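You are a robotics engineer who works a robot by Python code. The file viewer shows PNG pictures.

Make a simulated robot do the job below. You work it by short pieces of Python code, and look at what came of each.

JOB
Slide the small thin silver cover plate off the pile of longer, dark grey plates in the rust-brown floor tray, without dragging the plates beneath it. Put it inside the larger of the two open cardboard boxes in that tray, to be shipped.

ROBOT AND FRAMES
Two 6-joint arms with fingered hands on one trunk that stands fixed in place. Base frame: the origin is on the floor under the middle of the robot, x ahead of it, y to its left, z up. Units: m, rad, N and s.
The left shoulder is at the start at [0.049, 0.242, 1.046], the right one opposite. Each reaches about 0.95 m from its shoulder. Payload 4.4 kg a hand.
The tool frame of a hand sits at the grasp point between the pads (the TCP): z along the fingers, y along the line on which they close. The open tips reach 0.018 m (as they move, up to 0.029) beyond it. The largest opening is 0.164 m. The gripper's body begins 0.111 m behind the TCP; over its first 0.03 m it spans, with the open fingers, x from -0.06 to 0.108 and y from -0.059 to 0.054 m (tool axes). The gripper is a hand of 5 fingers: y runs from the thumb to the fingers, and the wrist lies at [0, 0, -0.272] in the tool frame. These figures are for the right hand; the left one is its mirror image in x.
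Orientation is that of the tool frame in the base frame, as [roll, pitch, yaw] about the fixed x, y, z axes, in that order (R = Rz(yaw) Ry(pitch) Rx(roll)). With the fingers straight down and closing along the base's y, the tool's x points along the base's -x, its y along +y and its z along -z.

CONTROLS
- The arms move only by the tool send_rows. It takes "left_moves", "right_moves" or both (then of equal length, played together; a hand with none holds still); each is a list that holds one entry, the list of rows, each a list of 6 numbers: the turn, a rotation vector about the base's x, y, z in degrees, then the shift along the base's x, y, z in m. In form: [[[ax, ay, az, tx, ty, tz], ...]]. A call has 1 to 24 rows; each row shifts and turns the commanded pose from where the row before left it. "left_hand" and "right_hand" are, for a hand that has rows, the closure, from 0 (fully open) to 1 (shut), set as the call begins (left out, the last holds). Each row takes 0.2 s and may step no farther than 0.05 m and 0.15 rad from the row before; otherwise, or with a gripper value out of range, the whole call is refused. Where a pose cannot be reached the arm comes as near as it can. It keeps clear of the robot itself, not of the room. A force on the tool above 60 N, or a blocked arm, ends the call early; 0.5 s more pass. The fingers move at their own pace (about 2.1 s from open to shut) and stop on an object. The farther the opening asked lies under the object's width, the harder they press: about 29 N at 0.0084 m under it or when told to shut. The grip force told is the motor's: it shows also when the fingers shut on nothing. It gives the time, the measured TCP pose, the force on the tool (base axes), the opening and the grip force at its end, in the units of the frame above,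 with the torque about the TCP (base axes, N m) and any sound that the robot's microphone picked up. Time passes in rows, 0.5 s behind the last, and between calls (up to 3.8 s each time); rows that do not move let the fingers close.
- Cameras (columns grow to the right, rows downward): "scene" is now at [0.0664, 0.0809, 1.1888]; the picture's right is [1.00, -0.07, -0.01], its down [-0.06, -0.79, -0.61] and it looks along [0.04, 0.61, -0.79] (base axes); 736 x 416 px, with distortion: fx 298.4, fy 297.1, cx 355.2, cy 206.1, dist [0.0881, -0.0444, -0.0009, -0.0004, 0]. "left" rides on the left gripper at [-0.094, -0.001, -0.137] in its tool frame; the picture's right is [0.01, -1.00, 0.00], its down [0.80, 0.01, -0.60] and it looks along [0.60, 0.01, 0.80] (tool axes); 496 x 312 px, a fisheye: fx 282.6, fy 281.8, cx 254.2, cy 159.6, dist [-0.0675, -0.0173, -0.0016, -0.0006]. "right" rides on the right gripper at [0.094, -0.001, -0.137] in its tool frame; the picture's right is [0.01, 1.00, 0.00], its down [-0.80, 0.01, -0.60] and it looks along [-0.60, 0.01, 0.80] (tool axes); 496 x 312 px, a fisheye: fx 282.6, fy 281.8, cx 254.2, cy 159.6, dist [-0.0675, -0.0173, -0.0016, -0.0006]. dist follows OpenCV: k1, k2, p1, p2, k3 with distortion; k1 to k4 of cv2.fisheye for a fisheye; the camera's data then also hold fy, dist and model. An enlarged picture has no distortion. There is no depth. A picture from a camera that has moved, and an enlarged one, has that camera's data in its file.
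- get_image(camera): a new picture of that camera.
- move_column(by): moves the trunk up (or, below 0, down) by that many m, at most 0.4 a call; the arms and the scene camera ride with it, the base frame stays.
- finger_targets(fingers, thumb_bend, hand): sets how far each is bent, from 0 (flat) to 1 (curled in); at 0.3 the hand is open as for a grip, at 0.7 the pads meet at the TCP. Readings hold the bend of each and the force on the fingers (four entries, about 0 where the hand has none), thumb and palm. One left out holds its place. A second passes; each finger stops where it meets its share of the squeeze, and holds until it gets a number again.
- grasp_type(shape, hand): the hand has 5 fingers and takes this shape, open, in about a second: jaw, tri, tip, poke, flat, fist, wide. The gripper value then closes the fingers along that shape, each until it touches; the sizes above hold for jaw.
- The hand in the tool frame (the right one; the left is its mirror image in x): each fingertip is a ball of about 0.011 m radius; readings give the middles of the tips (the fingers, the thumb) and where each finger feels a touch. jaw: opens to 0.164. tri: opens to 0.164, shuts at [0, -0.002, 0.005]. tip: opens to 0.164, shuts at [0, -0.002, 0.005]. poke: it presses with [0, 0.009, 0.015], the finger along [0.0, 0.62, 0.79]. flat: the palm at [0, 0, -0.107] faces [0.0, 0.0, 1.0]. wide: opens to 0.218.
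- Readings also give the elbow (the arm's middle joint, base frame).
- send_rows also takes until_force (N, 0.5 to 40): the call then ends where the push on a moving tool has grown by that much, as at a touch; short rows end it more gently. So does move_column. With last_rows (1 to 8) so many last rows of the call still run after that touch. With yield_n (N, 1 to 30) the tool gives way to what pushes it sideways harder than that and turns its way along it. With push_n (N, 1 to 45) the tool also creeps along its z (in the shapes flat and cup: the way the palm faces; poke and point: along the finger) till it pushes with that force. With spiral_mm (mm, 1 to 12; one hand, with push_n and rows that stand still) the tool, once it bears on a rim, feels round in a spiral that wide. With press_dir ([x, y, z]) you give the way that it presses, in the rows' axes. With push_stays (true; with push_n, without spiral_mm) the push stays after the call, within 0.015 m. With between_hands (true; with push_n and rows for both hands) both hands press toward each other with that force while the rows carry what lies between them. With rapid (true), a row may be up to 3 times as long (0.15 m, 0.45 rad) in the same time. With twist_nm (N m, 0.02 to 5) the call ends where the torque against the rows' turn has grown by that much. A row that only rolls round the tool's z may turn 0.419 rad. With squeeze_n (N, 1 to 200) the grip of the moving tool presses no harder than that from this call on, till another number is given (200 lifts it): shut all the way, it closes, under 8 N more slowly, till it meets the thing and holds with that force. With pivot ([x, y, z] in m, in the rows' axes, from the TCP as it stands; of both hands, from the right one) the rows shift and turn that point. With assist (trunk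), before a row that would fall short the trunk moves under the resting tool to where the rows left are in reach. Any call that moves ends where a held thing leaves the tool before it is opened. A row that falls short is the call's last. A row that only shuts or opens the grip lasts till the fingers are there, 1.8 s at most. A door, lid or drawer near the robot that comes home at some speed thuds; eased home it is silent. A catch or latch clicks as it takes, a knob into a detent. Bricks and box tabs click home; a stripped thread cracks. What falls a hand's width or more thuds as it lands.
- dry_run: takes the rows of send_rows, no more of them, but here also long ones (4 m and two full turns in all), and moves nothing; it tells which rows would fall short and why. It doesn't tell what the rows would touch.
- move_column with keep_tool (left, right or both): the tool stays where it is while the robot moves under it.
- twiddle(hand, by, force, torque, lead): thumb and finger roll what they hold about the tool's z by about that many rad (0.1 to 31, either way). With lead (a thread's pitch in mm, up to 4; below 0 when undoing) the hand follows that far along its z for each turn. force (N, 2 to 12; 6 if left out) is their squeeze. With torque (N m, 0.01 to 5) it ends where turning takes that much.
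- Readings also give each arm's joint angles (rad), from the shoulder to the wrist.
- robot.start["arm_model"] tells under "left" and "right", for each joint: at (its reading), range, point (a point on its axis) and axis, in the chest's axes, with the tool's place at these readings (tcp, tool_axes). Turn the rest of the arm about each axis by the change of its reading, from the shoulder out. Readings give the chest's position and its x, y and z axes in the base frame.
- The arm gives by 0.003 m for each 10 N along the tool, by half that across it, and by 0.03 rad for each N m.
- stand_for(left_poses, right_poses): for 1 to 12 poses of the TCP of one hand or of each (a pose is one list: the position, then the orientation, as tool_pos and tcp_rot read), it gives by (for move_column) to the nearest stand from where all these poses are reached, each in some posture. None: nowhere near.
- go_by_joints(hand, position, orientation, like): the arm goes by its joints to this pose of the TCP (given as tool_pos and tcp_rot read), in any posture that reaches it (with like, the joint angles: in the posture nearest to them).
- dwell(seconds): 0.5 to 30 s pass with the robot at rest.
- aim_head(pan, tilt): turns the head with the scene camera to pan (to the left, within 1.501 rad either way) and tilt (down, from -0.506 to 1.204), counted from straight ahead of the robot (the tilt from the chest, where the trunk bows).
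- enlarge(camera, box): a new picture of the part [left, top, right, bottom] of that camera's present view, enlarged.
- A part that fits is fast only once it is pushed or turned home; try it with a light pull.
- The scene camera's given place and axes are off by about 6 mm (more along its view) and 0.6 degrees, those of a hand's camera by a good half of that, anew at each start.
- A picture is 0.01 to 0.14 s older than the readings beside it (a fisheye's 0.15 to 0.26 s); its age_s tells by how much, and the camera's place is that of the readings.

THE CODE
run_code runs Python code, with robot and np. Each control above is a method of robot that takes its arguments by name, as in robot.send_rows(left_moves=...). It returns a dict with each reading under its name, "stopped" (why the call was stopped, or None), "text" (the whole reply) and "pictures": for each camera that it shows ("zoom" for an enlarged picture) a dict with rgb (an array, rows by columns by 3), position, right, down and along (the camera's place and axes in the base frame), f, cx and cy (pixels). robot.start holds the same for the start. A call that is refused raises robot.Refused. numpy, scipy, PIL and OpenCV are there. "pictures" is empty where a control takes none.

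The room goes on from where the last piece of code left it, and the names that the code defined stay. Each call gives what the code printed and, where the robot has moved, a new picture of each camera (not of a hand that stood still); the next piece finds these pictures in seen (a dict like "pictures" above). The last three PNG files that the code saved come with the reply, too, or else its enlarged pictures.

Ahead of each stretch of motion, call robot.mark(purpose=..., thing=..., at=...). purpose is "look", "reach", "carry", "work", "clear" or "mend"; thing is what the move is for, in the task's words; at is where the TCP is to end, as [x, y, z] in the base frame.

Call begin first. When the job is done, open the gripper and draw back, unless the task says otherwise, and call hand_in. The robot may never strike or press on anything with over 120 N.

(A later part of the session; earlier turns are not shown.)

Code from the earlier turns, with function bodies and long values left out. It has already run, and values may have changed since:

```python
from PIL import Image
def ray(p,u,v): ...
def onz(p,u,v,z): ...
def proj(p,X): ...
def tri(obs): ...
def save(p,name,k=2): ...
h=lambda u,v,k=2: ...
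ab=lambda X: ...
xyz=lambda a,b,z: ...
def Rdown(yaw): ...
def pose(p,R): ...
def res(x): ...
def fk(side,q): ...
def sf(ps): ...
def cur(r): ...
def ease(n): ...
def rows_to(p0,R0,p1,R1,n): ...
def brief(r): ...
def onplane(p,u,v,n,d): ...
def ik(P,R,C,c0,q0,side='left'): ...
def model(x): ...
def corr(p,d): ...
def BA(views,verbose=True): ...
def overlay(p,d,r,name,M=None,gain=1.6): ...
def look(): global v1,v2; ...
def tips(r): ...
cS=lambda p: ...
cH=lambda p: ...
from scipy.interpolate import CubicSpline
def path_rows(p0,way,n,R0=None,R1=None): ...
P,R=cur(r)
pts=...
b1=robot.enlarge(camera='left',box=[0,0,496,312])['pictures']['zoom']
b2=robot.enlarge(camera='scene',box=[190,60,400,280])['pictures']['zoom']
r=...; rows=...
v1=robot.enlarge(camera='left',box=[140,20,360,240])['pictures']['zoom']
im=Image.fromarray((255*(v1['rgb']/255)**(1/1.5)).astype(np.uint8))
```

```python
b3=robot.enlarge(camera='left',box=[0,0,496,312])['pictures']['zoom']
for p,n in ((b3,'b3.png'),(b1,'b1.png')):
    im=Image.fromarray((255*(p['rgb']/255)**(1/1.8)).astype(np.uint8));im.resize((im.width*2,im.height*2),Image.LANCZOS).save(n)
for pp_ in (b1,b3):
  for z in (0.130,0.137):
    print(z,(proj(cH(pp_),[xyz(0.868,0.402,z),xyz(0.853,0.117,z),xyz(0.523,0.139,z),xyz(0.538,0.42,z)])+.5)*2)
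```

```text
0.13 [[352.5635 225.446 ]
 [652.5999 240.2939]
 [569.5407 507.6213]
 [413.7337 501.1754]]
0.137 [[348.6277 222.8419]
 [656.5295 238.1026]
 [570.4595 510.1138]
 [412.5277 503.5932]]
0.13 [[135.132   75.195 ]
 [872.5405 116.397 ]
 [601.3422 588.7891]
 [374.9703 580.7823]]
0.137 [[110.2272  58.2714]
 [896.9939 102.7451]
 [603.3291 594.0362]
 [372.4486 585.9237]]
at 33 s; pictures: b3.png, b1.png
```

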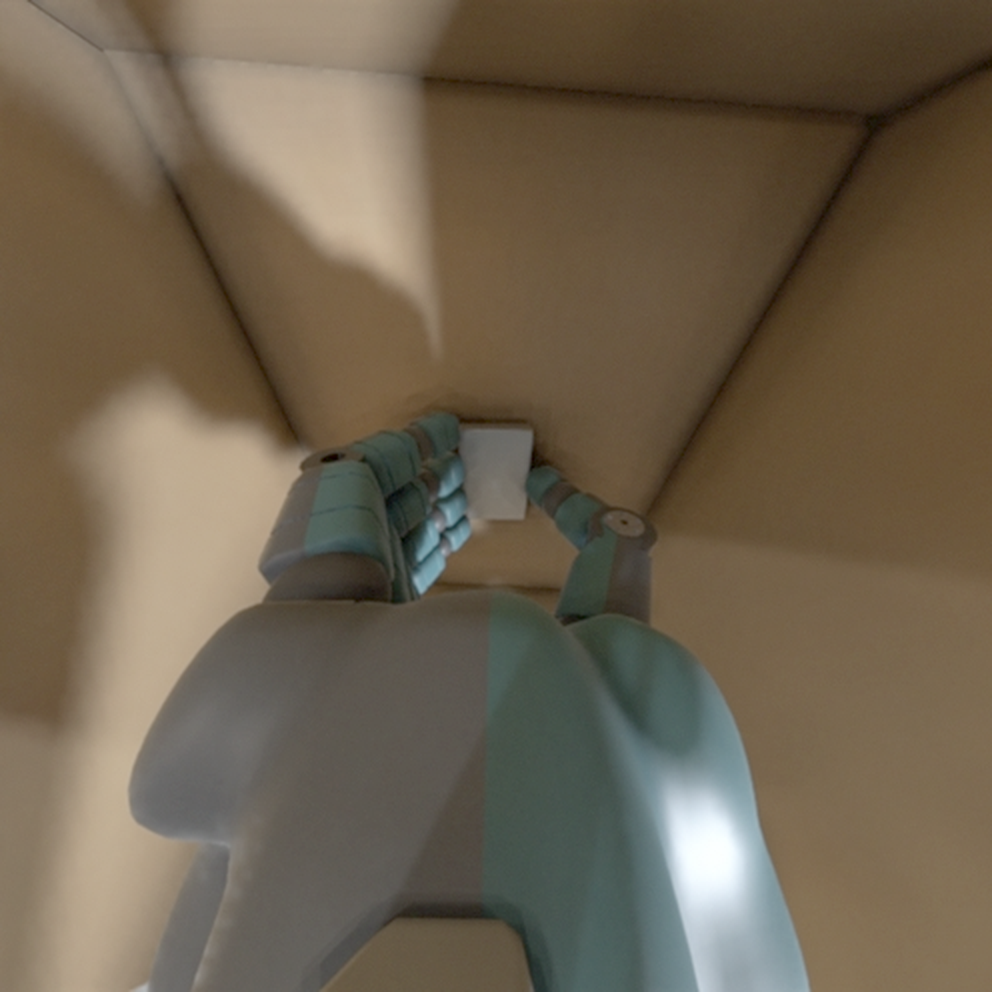

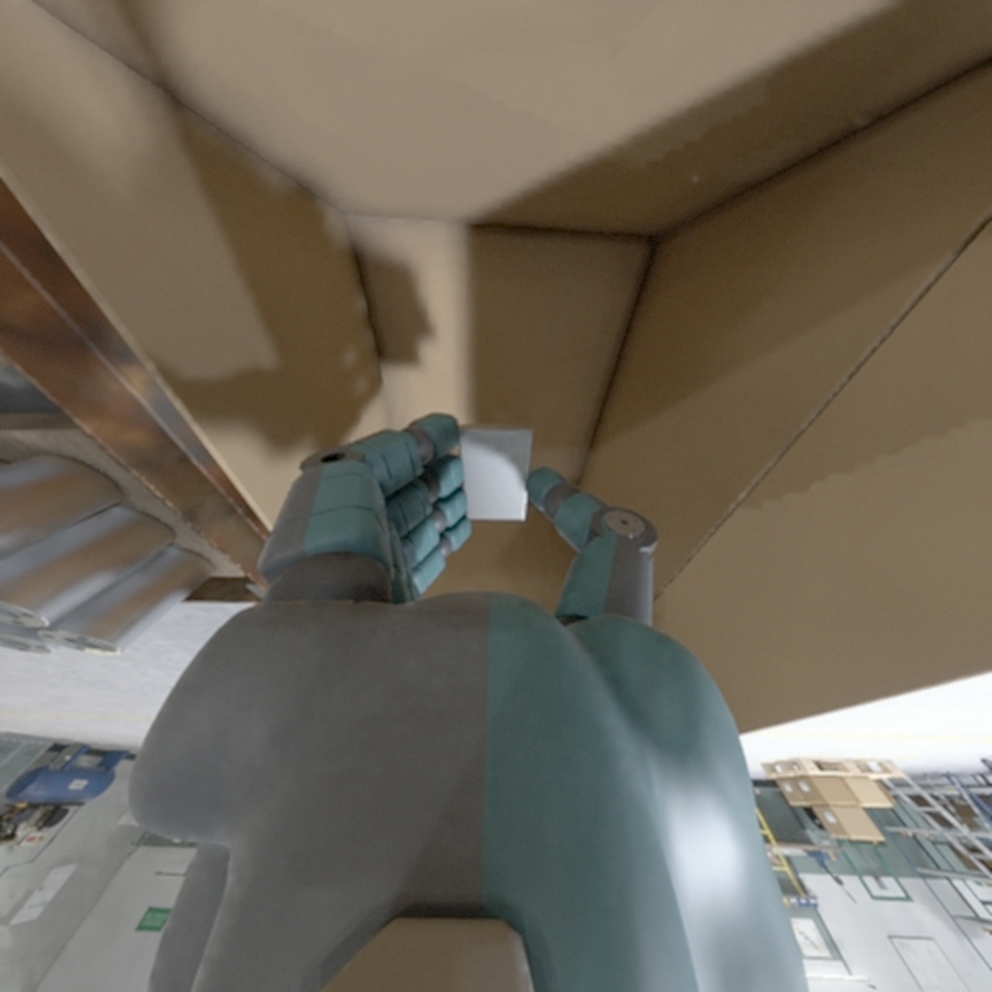

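```python
for a,b in [((343,212),(104,49)),((653,238),(874,121))]:
    for f_ in (lambda p:p,cH):
        X,e=tri([(f_(b1),*h(*a)),(f_(b3),*h(*b))]);print(ab(X),e[0])
```

```text
[0.8716 0.4093 0.1273] 0.0015549085083449606
[0.8749 0.4084 0.1294] 0.0015865680436787963
[0.8504 0.1176 0.1286] 0.001235525549168909
[0.8527 0.1166 0.131 ] 0.001346301368414832
at 33 s; pictures: none, as the robot has not moved
```

```python
robot.mark(purpose='clear',thing='silver cover plate',at=[float(k) for k in xyz(0.66,0.22,0.60)])
rows=[[0,0,0,0,0,-0.001]]+[[0]*6]*3+[[0,0,0,0,0,d] for d in (0.004,0.012,0.022,0.03,0.03,0.025,0.012)]
r=robot.send_rows(left_moves=[rows],left_hand=0.52)
brief(r);r12=r
```

```text
stopped None
t 35.8
left_tool_pos [0.3035, 0.6814, 0.2864]
left_tcp_rot [3.129, 0.001, -2.359]
left_wrist_force [0.1, -0.1, 0.8]
left_wrist_torque [-0.03, 0.0, -0.03]
left_finger_gap 0.0792
left_grasp_force 0.1
left_bend [0.51, 0.5]
left_finger forces [0.1, 0.0, 0.1, 0.0, 0.1, 0.0]
left_fingertips [[-0.0425, 0.0501, 0.006], [-0.0142, 0.0502, 0.0061], [0.0133, 0.0501, 0.0063], [0.043, 0.0494, 0.0065], [-0.0004, -0.0546, 0.0033]]
left_joint angles [-0.312, 1.377, 0.0, 1.485, 1.482, -0.901, 2.143]
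left_elbow [0.0616, 0.5879, 0.7671]
right_tool_pos [0.6207, -0.2409, 0.3302]
chest position [0.0987, 0.0015, 0.8275]
chest axes [[0.9317, -0.0011, -0.3634], [0.0, 1.0, -0.003], [0.3634, 0.0028, 0.9316]]
trunk travel left (down, up) [-0.081, 0.661]
tcp ab [0.6964 0.2672 0.2864]
* left joints allow a turn about the tool's z of [5.061, -0.873]
at 36 s; pictures: scene, left
```

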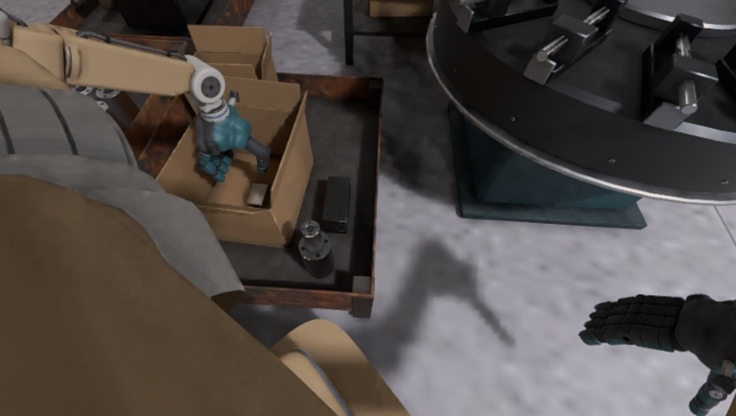

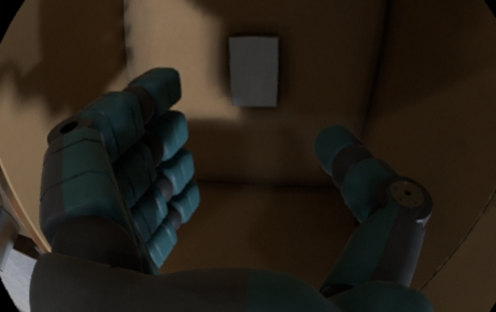

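```python
r=robot.move_column(by=0.22)
print(r['stopped'],ab(np.array(r['left_tool_pos'])),r['right_tool_pos'])
if r['stopped'] is None:
    P,R=cur(r)
    rows=rows_to(P,R,xyz(0.66,0.22,0.60),R,7)
    t=robot.dry_run(left_moves=[rows])['text'];print(t)
    if t.startswith('every row'):
        r=robot.send_rows(left_moves=[rows],left_hand=0.0)
brief(r)
f1=robot.enlarge(camera='scene',box=[333,195,383,255])['pictures']['zoom']
f2=robot.enlarge(camera='scene',box=[190,60,420,330])['pictures']['zoom']
f3=robot.enlarge(camera='left',box=[100,0,420,160])['pictures']['zoom']
save(f1,'f1.png',2);save(f2,'f2.png',2);save(f3,'f3.png',2)
```

```text
None [0.695  0.2678 0.5072] [0.6214, -0.2413, 0.5506]
every row is in reach
left fingertips at the last pose, as now bent (base frame): [[0.306, 0.687, 0.596], [0.286, 0.667, 0.596], [0.266, 0.647, 0.595], [0.245, 0.627, 0.595], [0.35, 0.583, 0.597]]
stopped None
t 41.0
left_tool_pos [0.3129, 0.621, 0.5996]
left_tcp_rot [3.123, -0.002, -2.358]
left_wrist_force [-0.9, 0.3, -0.4]
left_wrist_torque [0.01, -0.01, 0.02]
left_finger_gap 0.1635
left_grasp_force 0.0
left_bend [0.3, 0.3]
left_finger forces [0.1, 0.0, 0.0, 0.1, 0.1, 0.1]
left_fingertips [[-0.0423, 0.0932, 0.0067], [-0.0136, 0.0934, 0.0077], [0.0142, 0.0928, 0.0069], [0.0431, 0.0935, 0.0075], [0.0, -0.0956, 0.003]]
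left_joint angles [-0.396, 1.525, 0.0, 1.717, 1.471, -1.091, 2.398]
left_elbow [0.0212, 0.5962, 1.0314]
right_tool_pos [0.6214, -0.2414, 0.5511]
chest position [0.0364, 0.0042, 1.0476]
chest axes [[0.9923, -0.0004, -0.1241], [0.0, 1.0, -0.003], [0.1241, 0.003, 0.9923]]
trunk travel left (down, up) [-0.301, 0.441]
tcp ab [0.6604 0.2179 0.5996]
* left joints allow a turn about the tool's z of [5.411, -0.524]
at 41 s; pictures: scene, right, left, f1.png, f2.png, f3.png
```

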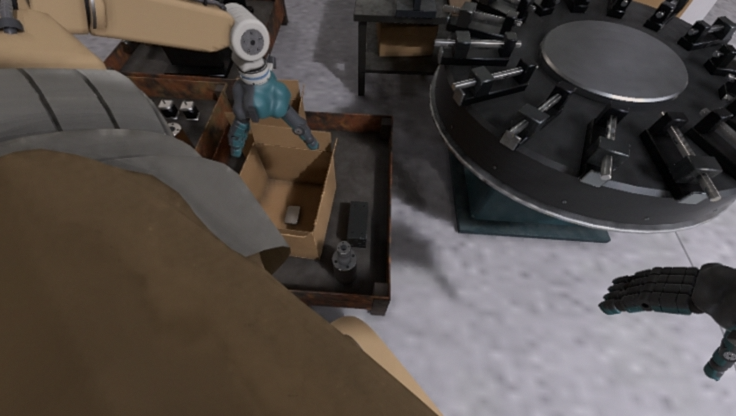

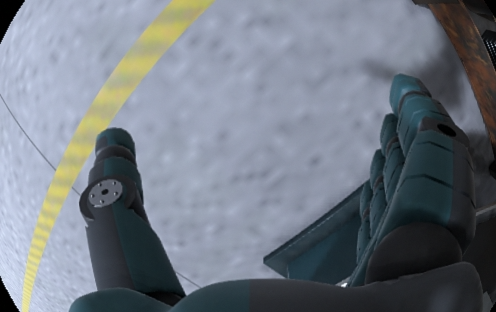

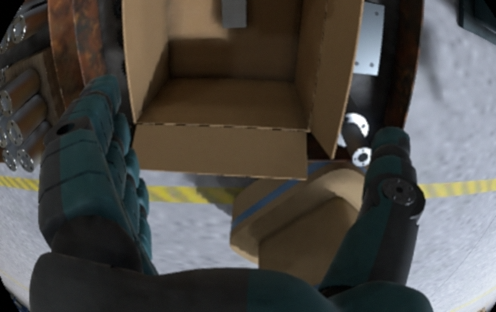

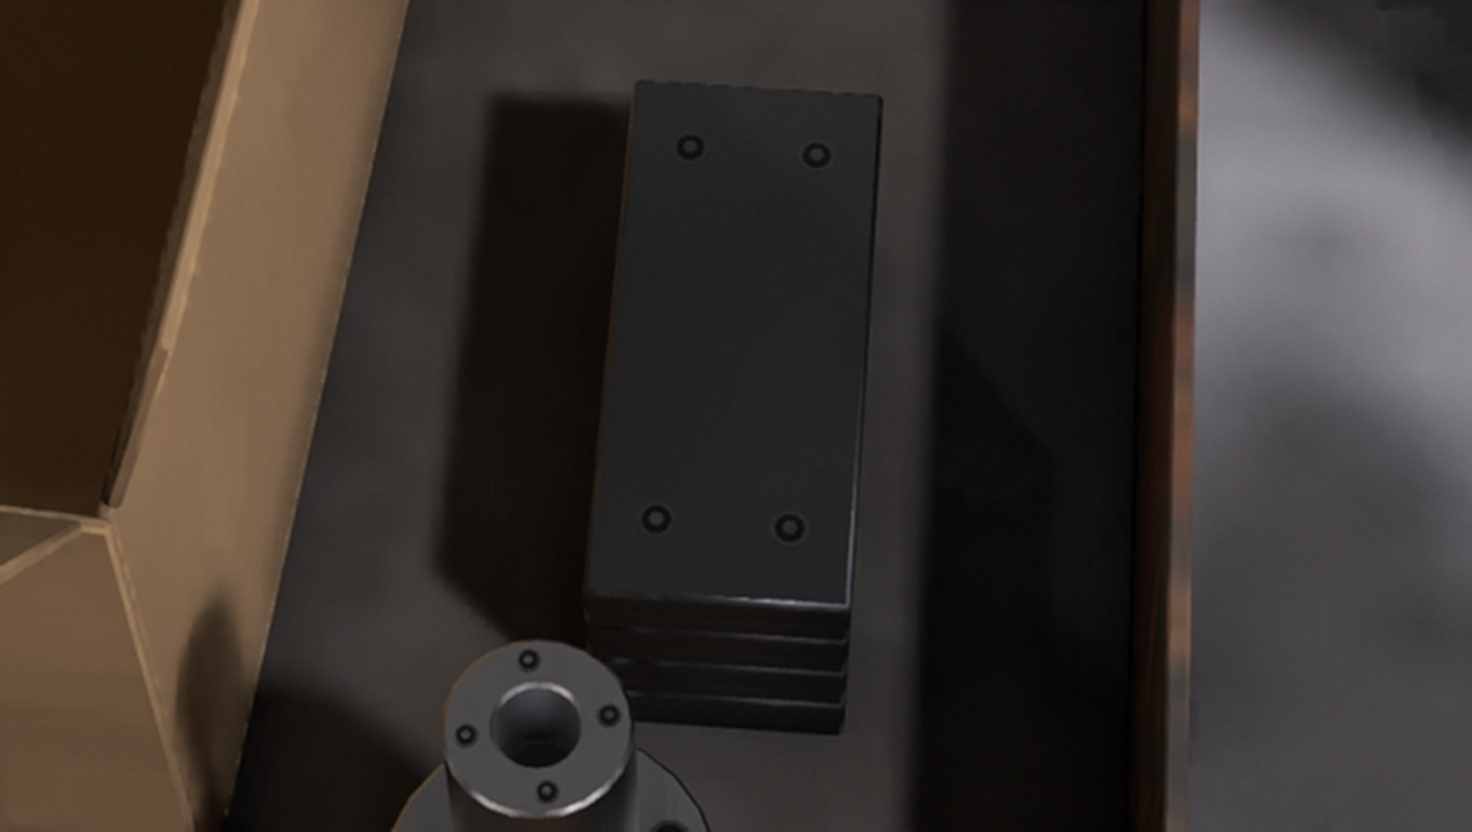

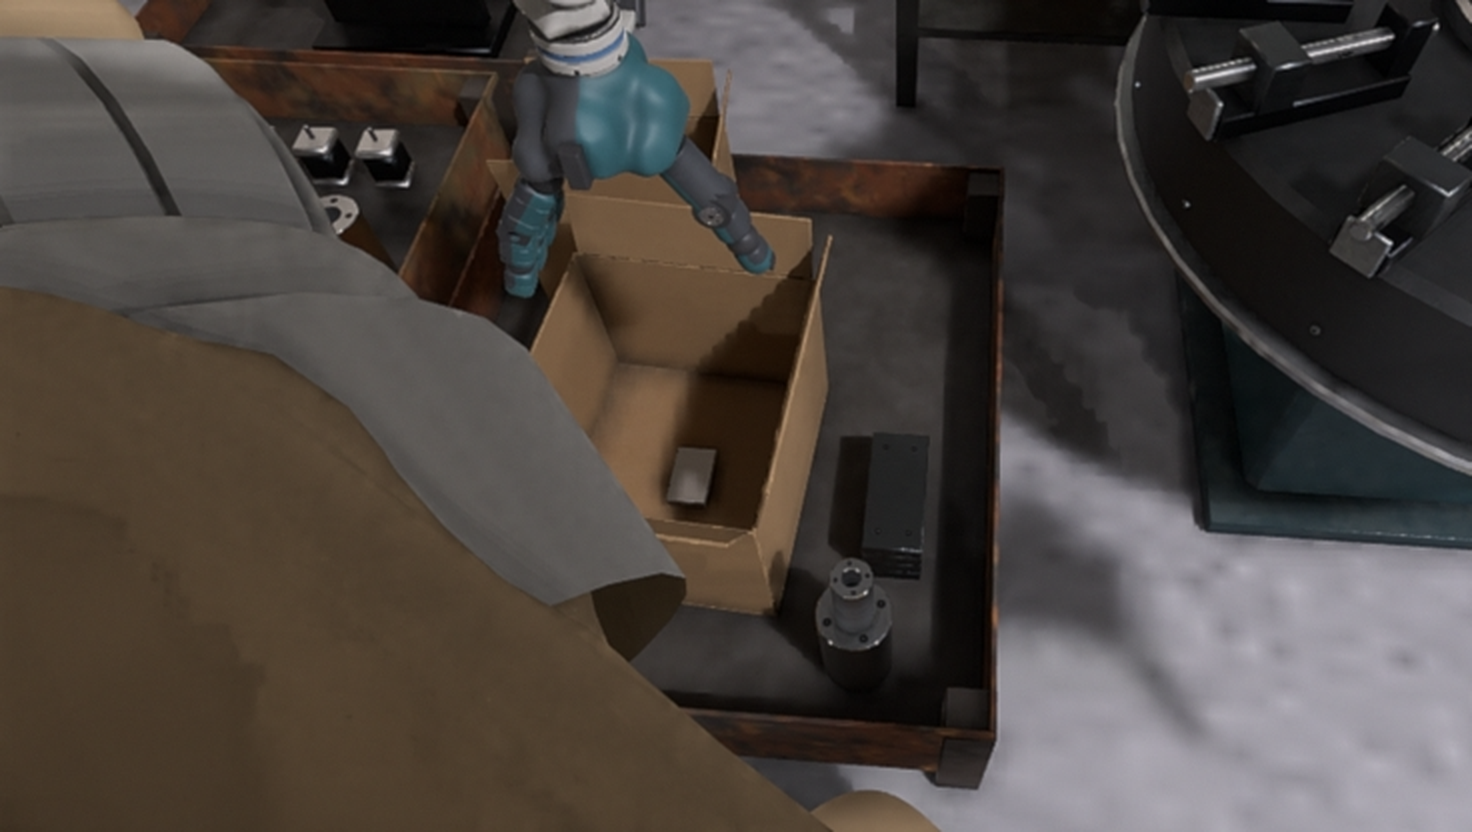

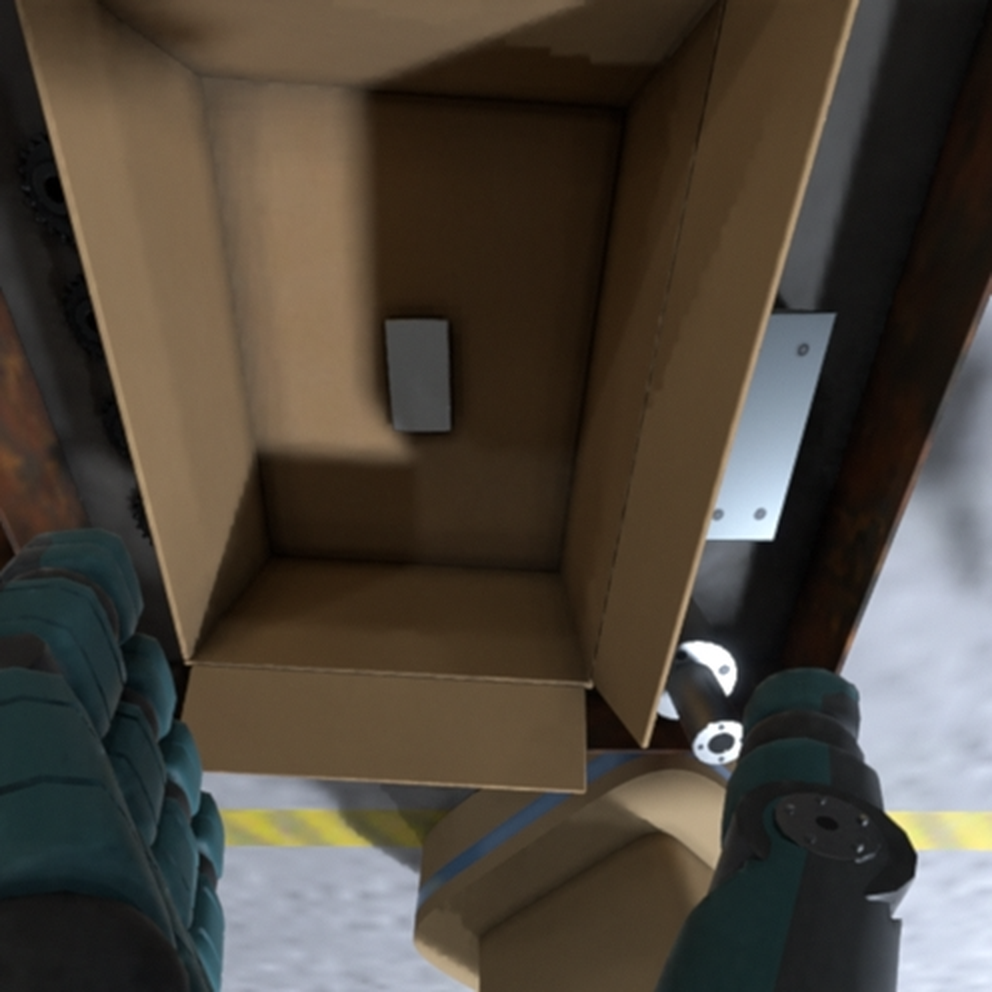

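Request:
hand_in()

```text
Handed in.
```

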